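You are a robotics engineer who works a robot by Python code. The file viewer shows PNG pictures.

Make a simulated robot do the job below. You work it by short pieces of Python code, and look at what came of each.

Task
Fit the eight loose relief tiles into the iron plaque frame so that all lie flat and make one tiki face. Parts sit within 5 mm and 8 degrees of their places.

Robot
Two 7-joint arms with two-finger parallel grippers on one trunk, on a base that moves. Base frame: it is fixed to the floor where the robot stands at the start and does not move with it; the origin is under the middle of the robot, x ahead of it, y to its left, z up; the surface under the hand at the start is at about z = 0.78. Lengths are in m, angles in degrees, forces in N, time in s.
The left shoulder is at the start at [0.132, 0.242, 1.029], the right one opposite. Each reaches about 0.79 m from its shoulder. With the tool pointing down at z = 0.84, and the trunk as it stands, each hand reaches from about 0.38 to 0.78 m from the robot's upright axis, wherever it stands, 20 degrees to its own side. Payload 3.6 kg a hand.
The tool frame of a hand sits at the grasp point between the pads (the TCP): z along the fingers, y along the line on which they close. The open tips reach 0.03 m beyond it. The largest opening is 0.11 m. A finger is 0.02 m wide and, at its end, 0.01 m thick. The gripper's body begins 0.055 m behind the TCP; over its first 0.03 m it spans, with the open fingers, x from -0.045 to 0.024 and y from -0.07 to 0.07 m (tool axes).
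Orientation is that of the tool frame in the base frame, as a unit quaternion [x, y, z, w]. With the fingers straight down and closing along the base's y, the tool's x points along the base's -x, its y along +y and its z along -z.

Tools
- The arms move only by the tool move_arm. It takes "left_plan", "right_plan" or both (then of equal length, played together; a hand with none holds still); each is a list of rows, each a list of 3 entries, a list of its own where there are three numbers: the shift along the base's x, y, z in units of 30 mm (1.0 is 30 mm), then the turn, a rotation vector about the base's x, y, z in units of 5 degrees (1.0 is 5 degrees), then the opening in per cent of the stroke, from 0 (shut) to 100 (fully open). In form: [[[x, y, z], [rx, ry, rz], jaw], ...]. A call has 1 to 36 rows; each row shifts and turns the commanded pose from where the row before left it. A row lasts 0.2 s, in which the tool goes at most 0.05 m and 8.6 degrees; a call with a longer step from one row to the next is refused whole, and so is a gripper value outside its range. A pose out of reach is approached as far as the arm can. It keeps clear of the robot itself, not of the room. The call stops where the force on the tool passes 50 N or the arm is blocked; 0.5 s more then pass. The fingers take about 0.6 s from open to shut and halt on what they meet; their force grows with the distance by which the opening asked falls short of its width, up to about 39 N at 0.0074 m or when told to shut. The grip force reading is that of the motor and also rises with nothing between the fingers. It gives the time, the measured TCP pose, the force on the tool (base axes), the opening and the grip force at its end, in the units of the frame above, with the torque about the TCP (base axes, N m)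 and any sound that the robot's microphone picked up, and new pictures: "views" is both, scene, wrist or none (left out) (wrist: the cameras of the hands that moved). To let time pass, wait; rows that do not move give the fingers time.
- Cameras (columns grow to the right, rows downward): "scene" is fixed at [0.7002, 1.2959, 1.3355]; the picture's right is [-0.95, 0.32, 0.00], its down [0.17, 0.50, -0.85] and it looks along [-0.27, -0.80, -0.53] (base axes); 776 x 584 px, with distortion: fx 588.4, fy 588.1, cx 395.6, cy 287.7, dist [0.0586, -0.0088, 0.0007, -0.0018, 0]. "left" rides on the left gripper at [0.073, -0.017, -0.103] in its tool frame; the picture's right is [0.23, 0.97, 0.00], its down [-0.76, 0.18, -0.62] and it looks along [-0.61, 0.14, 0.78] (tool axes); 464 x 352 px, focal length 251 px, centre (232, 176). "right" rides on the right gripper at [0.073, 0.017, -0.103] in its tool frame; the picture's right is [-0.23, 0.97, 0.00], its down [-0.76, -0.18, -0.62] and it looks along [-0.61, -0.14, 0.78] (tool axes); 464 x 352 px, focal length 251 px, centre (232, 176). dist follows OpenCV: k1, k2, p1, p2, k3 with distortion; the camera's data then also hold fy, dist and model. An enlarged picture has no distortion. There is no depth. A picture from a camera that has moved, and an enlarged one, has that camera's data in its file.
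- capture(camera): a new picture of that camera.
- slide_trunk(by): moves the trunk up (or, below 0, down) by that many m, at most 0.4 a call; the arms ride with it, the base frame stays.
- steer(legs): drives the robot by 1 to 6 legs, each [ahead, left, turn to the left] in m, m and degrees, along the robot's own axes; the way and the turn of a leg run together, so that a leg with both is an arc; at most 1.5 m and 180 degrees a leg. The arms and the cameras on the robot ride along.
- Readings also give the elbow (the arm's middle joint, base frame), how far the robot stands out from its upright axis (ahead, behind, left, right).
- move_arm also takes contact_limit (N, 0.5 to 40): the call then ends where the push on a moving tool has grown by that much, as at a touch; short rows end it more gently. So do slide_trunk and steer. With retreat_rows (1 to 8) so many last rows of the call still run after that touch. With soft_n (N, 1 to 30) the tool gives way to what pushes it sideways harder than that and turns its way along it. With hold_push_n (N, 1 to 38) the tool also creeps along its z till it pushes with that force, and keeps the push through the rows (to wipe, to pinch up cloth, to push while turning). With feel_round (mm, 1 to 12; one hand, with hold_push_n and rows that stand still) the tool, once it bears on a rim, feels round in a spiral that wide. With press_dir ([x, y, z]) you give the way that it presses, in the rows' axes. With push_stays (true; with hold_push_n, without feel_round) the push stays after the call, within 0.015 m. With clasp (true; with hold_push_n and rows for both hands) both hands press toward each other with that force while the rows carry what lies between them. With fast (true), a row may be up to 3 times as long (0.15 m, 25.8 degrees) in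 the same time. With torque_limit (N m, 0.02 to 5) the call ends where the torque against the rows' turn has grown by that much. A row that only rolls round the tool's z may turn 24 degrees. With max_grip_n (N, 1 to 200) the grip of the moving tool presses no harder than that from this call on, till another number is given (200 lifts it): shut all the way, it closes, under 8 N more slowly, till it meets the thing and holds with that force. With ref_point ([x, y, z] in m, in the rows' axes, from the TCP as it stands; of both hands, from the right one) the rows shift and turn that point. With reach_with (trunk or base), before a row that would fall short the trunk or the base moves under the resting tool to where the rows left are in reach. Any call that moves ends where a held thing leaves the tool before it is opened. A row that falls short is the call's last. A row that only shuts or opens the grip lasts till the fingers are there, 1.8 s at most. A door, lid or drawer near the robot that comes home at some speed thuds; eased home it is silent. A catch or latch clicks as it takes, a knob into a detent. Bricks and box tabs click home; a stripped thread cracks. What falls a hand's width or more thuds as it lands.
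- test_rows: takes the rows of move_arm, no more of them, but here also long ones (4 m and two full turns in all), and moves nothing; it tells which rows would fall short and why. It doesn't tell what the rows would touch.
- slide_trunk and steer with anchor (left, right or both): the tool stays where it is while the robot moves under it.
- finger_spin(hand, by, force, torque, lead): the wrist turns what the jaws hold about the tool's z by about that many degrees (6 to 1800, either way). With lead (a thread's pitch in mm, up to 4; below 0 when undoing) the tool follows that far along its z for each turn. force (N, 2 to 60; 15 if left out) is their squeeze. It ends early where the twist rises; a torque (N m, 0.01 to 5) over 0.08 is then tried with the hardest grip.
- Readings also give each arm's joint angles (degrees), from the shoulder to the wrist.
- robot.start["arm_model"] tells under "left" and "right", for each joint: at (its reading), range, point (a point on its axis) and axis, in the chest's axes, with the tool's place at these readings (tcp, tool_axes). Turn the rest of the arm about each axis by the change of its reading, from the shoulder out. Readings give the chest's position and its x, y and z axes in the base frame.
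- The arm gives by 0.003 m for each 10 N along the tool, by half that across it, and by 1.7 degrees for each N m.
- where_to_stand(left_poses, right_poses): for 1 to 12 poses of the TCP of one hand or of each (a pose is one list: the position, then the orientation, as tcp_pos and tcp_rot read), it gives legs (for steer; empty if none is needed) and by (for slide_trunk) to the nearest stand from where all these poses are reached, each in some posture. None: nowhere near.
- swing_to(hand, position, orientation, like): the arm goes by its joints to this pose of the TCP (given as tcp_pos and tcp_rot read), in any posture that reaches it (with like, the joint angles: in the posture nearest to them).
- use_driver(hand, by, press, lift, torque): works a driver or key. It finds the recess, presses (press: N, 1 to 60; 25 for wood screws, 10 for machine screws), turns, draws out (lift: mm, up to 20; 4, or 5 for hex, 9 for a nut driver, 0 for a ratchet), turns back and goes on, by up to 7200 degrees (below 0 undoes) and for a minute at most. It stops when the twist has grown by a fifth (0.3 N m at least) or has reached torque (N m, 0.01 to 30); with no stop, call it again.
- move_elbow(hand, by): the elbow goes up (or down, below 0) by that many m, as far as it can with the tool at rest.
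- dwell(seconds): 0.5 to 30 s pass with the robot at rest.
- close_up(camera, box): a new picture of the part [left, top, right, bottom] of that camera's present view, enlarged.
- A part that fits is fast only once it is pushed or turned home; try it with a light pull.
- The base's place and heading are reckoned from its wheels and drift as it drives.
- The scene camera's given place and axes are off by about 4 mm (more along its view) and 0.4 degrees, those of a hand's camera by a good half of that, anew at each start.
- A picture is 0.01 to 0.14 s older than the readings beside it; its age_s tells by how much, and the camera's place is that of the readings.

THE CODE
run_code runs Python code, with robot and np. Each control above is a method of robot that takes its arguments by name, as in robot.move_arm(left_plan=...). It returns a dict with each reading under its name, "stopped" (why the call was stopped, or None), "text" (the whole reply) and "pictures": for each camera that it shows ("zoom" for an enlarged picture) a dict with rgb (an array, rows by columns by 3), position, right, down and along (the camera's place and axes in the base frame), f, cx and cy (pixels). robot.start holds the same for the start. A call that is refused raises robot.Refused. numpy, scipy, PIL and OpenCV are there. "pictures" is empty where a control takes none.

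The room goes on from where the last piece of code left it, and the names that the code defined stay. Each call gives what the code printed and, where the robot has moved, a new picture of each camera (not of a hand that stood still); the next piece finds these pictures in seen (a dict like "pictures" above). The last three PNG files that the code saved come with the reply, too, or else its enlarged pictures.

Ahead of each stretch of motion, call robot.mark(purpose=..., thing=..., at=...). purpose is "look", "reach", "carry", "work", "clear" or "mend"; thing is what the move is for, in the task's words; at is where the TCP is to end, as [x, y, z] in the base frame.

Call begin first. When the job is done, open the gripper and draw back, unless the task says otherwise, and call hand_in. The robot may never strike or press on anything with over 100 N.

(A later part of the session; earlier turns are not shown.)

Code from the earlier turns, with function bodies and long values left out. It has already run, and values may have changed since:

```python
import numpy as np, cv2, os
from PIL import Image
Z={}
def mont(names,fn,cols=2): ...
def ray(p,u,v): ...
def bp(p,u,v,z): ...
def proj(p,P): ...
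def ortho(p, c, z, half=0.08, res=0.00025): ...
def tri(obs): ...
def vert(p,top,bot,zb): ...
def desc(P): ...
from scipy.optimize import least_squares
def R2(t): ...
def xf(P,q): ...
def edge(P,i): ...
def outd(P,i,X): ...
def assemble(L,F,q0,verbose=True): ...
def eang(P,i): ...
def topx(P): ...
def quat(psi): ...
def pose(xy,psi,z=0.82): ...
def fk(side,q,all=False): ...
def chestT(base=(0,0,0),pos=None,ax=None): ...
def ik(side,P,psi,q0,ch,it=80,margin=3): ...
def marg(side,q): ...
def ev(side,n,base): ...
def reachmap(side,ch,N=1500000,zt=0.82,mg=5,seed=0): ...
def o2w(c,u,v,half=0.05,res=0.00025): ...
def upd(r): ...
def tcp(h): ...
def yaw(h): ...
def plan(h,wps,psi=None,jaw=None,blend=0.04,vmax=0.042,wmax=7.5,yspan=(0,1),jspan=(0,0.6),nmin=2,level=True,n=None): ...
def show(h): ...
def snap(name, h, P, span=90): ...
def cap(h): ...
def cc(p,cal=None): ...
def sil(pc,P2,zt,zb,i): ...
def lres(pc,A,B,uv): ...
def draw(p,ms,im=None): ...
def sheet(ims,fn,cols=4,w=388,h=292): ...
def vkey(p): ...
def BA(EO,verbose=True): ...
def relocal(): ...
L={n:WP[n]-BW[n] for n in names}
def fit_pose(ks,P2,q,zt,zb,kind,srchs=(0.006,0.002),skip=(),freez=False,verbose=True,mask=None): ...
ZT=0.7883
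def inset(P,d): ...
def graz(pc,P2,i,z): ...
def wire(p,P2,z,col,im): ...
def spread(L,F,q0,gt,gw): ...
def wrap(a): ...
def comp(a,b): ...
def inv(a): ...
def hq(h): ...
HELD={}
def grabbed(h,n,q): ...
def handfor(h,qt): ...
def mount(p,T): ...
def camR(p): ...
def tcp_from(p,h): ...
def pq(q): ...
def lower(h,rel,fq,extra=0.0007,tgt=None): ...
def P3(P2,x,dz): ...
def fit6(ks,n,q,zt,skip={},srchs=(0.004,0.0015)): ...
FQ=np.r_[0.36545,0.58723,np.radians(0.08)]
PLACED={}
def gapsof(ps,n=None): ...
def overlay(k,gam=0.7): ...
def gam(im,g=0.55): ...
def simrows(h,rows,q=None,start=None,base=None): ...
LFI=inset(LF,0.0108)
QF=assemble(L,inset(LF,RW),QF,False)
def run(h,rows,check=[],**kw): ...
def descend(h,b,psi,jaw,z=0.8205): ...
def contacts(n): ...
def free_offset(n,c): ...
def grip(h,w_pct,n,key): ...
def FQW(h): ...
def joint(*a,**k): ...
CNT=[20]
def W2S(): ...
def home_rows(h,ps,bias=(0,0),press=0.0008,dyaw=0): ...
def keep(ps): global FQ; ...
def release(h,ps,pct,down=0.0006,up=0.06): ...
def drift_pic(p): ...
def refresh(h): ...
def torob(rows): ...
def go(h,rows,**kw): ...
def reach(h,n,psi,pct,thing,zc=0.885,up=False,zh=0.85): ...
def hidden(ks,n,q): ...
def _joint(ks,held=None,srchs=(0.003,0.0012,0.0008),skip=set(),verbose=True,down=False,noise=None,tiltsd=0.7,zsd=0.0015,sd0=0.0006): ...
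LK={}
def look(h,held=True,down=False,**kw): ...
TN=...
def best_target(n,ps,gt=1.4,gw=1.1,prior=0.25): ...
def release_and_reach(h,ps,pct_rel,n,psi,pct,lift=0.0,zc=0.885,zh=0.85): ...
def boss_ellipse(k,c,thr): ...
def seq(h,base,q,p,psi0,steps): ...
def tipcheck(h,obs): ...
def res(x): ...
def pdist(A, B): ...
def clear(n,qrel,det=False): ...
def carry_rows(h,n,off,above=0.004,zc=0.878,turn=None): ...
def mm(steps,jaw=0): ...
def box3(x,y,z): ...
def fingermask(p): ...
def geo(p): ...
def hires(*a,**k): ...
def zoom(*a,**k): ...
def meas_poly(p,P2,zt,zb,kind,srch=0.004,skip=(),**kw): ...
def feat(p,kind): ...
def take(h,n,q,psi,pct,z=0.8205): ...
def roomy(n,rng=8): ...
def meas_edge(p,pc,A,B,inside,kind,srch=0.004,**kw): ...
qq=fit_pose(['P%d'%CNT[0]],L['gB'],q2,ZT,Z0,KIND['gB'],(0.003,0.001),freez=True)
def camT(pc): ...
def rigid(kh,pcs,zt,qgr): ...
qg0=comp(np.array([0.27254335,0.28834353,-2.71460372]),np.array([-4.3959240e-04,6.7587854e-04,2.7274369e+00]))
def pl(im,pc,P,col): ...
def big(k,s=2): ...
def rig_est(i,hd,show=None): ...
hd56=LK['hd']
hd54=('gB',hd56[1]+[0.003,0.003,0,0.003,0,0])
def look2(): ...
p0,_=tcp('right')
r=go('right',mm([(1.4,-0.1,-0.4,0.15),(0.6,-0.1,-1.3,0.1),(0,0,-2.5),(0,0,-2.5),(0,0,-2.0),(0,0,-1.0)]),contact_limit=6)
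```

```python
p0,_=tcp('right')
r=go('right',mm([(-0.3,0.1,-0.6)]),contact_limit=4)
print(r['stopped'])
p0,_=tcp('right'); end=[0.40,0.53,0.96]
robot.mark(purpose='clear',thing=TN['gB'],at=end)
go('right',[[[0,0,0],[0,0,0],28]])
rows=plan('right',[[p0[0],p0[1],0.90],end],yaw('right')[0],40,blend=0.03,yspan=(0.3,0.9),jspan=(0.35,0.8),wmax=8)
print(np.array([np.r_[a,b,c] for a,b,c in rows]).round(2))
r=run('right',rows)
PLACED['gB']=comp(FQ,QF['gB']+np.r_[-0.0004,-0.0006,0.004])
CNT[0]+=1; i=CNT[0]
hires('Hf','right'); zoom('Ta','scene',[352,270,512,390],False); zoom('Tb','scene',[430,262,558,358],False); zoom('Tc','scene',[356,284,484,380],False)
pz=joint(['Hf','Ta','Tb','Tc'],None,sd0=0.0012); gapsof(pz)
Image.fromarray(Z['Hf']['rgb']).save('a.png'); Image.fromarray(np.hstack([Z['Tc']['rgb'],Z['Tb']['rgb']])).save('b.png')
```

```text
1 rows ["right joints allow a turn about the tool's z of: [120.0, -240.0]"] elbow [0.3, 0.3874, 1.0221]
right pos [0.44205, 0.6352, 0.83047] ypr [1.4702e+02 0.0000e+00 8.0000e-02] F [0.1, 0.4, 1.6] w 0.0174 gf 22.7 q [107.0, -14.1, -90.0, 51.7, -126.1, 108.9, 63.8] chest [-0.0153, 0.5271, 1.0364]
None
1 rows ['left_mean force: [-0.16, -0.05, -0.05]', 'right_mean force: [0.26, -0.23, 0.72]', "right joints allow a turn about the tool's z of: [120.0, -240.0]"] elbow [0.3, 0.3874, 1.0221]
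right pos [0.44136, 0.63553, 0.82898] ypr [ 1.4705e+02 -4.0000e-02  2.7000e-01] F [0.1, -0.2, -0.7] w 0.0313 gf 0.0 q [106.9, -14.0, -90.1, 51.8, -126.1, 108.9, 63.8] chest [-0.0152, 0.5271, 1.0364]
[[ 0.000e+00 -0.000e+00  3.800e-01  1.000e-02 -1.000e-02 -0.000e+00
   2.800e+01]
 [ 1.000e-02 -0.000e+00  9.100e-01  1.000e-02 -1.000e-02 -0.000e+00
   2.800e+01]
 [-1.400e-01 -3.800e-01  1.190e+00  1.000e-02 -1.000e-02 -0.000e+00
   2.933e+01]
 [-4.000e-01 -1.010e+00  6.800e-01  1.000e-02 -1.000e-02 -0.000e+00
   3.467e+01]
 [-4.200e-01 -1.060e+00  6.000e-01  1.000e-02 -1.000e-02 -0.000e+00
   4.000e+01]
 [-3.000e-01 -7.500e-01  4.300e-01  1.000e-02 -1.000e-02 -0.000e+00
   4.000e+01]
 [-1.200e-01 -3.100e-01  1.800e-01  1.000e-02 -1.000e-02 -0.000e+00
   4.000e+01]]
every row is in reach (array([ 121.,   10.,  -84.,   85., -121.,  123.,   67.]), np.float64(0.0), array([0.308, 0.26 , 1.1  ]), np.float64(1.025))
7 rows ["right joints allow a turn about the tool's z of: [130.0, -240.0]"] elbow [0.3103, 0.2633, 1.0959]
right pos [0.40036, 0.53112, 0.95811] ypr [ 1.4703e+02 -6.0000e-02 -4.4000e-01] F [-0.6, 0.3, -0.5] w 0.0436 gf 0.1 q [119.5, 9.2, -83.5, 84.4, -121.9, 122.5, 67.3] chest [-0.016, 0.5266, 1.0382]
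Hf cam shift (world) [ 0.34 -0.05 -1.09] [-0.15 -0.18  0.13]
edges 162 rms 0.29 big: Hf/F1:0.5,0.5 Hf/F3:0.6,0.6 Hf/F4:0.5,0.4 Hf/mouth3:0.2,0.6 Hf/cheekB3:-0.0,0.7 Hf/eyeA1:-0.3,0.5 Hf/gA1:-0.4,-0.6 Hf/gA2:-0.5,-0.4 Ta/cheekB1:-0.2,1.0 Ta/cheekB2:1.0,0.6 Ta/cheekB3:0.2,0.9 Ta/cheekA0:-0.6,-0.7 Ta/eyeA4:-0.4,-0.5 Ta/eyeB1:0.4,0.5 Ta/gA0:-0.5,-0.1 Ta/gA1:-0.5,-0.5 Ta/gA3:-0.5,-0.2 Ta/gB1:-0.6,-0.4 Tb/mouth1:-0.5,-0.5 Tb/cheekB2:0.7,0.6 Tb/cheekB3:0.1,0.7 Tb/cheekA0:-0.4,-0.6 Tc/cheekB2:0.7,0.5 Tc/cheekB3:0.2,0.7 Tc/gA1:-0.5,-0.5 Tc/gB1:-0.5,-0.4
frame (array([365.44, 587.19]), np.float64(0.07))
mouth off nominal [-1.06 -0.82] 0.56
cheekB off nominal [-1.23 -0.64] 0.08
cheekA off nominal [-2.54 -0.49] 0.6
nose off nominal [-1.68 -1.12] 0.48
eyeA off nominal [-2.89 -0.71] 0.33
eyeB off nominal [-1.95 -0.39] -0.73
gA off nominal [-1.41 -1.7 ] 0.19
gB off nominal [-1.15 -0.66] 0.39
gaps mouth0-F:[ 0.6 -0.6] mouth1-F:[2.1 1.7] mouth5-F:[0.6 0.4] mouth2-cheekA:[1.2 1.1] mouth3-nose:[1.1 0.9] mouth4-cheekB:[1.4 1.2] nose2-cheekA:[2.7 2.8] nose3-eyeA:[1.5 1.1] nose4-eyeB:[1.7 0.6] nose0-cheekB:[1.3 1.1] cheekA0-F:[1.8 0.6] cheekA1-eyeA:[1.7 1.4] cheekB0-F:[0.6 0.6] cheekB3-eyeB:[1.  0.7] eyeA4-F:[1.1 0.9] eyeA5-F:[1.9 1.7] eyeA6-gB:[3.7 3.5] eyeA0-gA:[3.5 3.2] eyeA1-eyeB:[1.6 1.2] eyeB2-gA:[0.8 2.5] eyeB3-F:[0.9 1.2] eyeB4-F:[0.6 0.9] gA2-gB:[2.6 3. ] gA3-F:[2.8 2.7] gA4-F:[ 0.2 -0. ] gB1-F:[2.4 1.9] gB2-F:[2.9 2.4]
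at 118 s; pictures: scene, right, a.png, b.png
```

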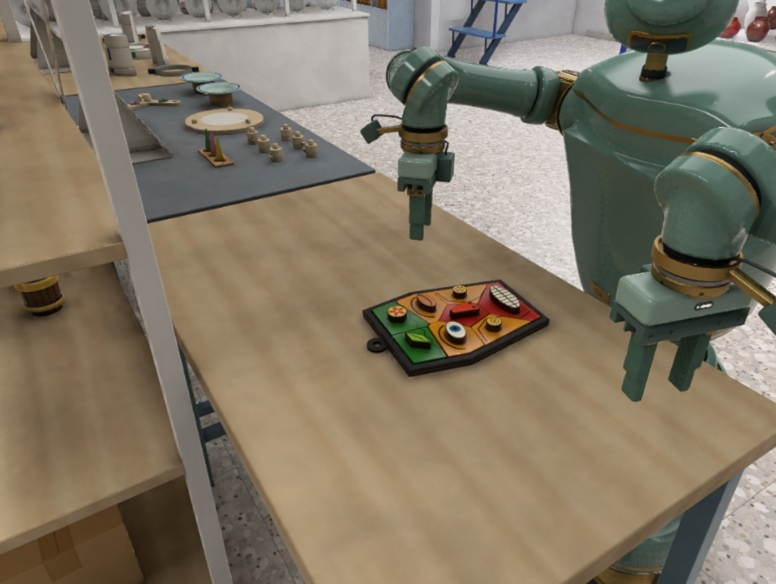

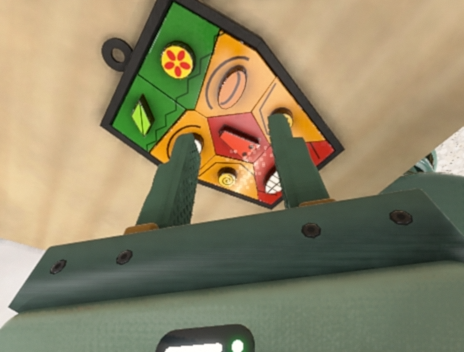

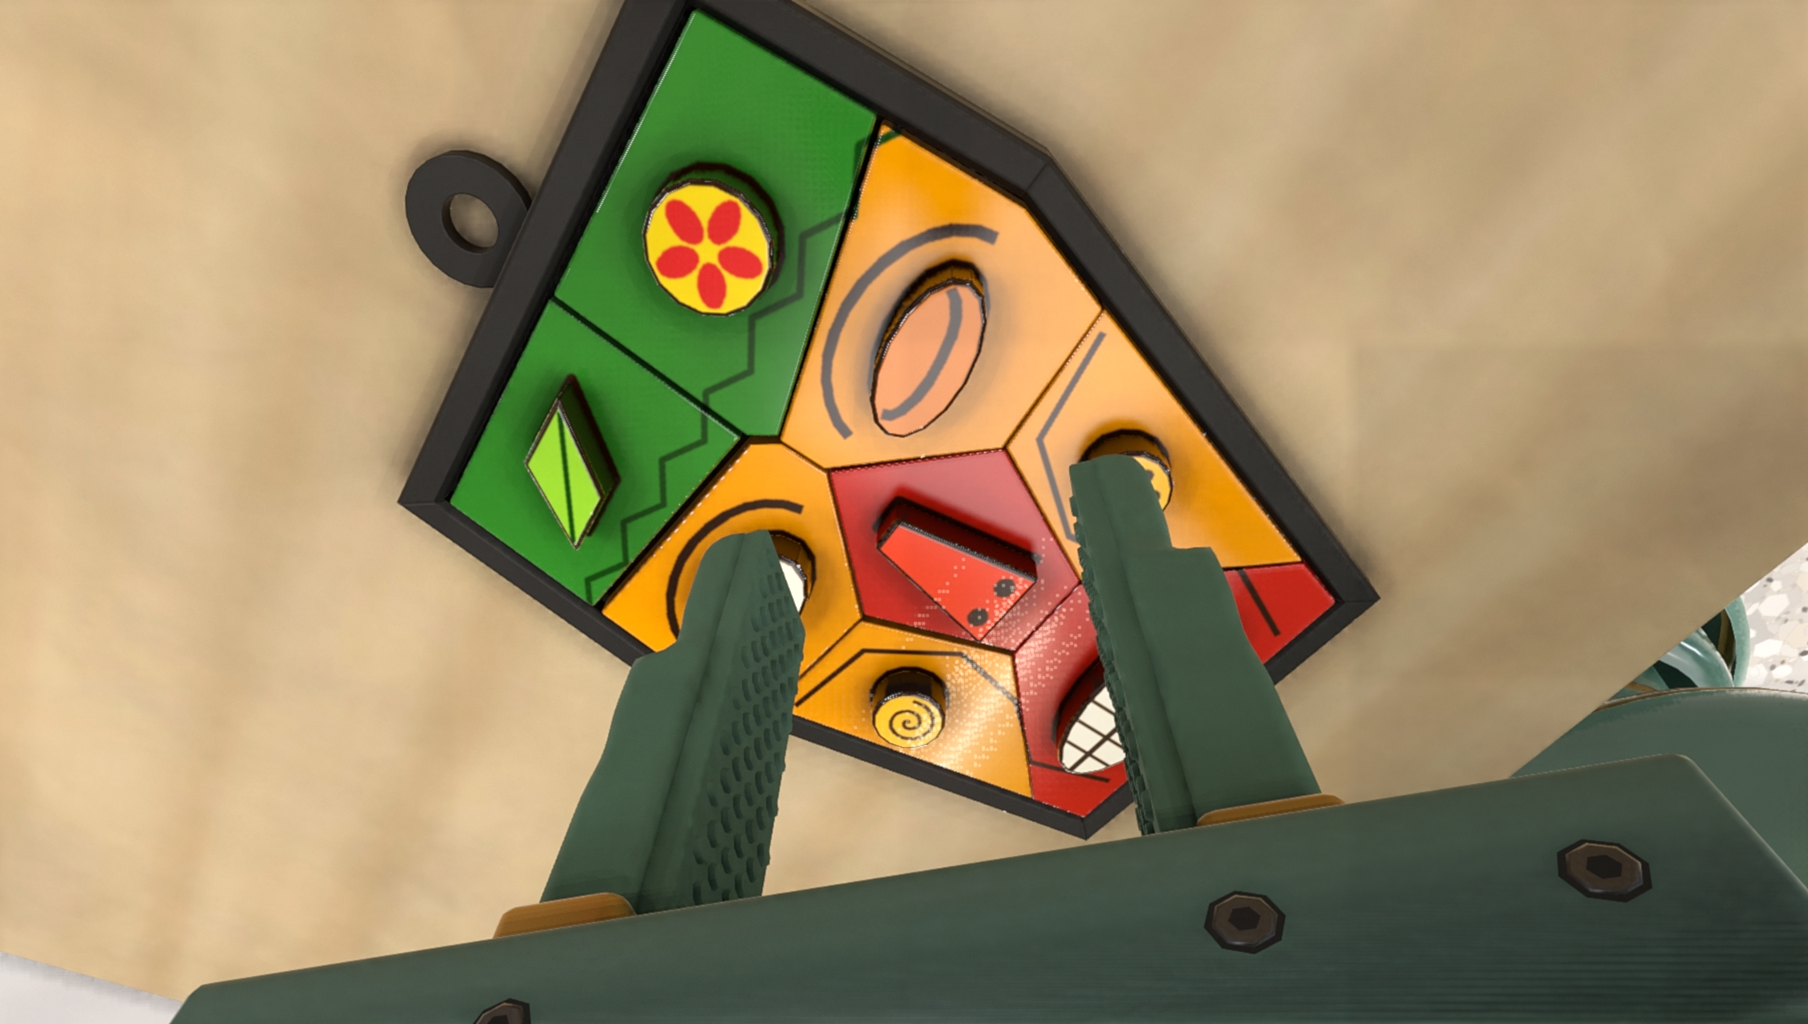

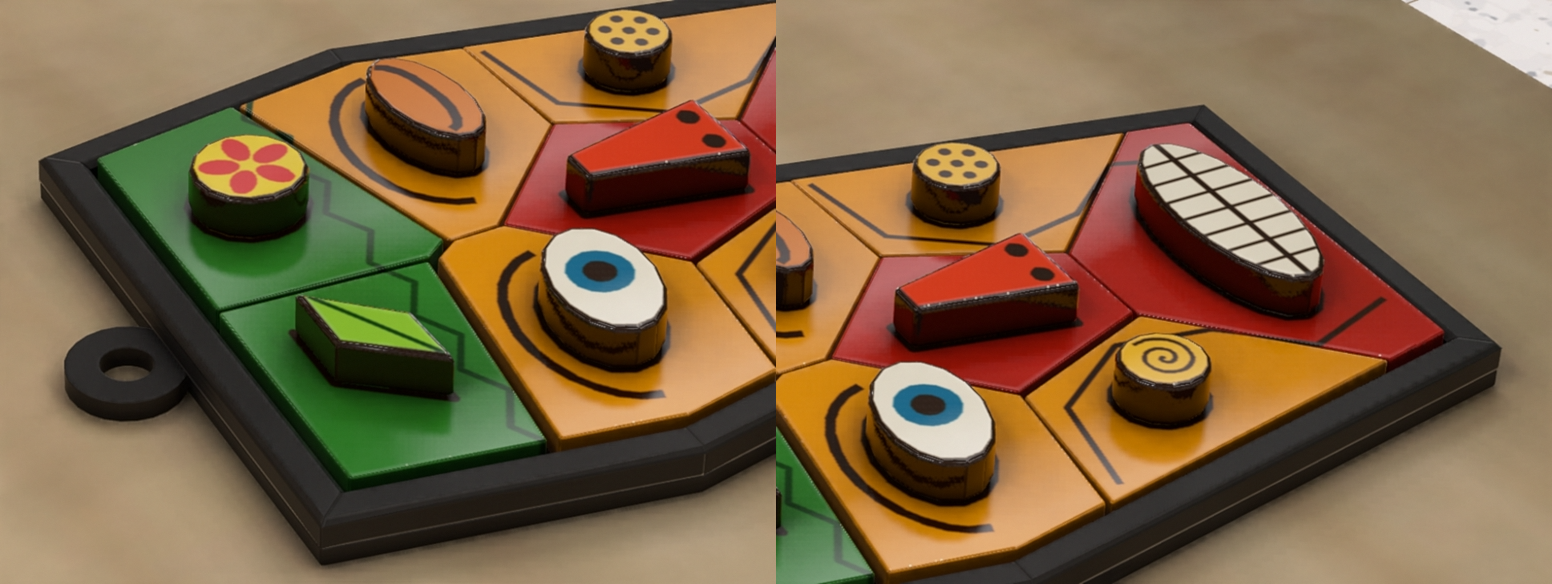

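```python
def zz(cam,box):
    p=robot.close_up(camera=cam,box=box)['pictures']['zoom']; return (255*(p['rgb']/255.)**0.65).astype(np.uint8)
A=[zz('scene',b) for b in([470,305,554,368],[400,320,484,383],[470,268,554,331],[360,280,444,343])]
Image.fromarray(np.vstack([np.hstack(A[:2]),np.hstack(A[2:])])).save('a.png')
Image.fromarray(zz('scene',[356,250,556,400])).save('b.png')
```

```text
at 118 s; pictures: a.png, b.png
```

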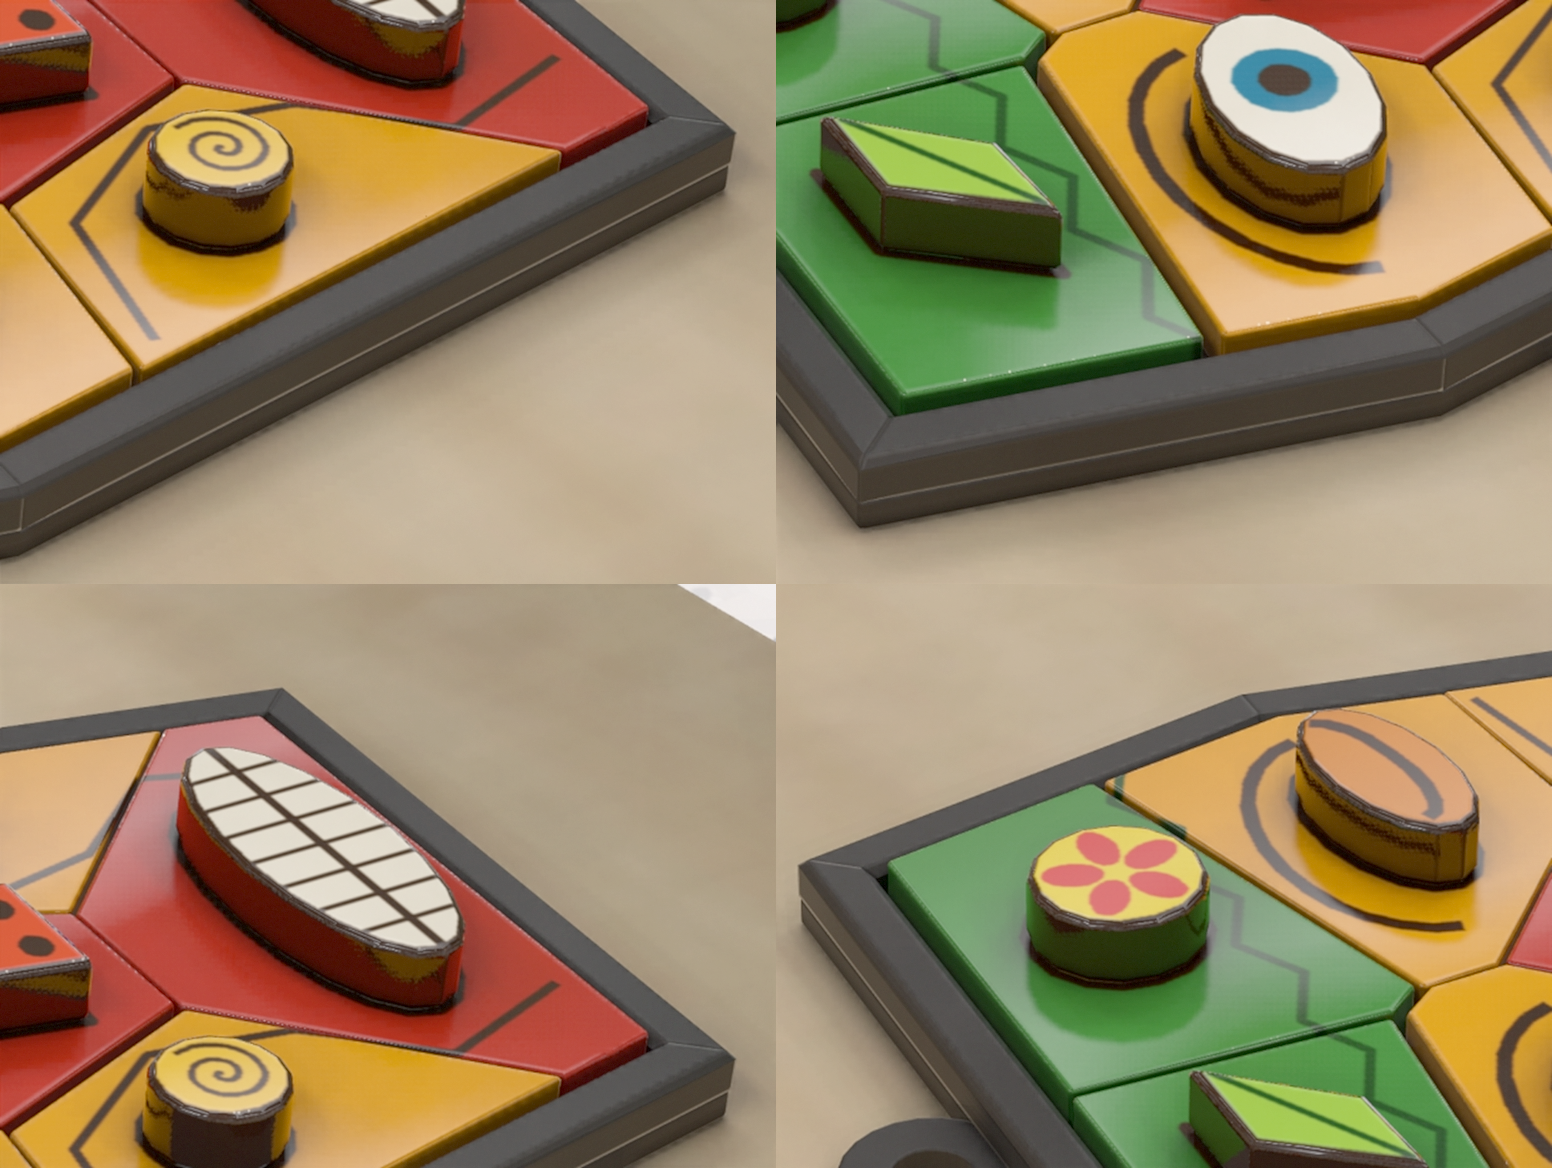

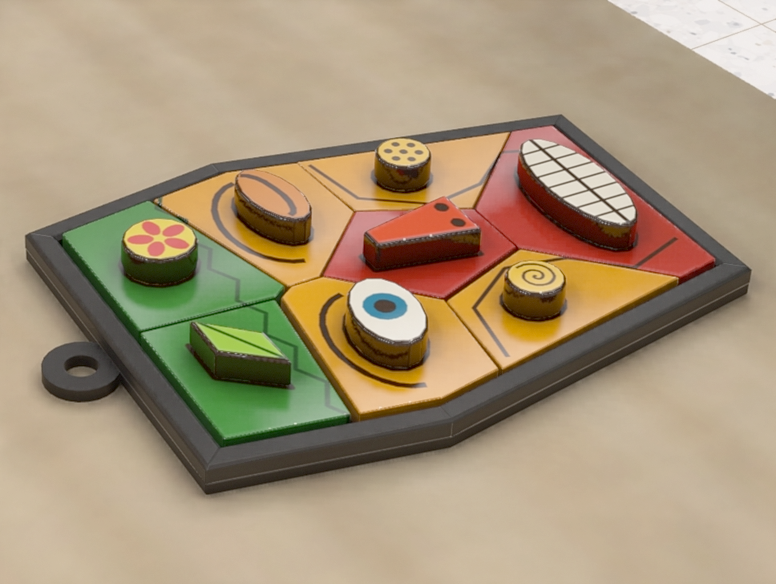

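Request:
hand_in()

```text
Handed in.
```

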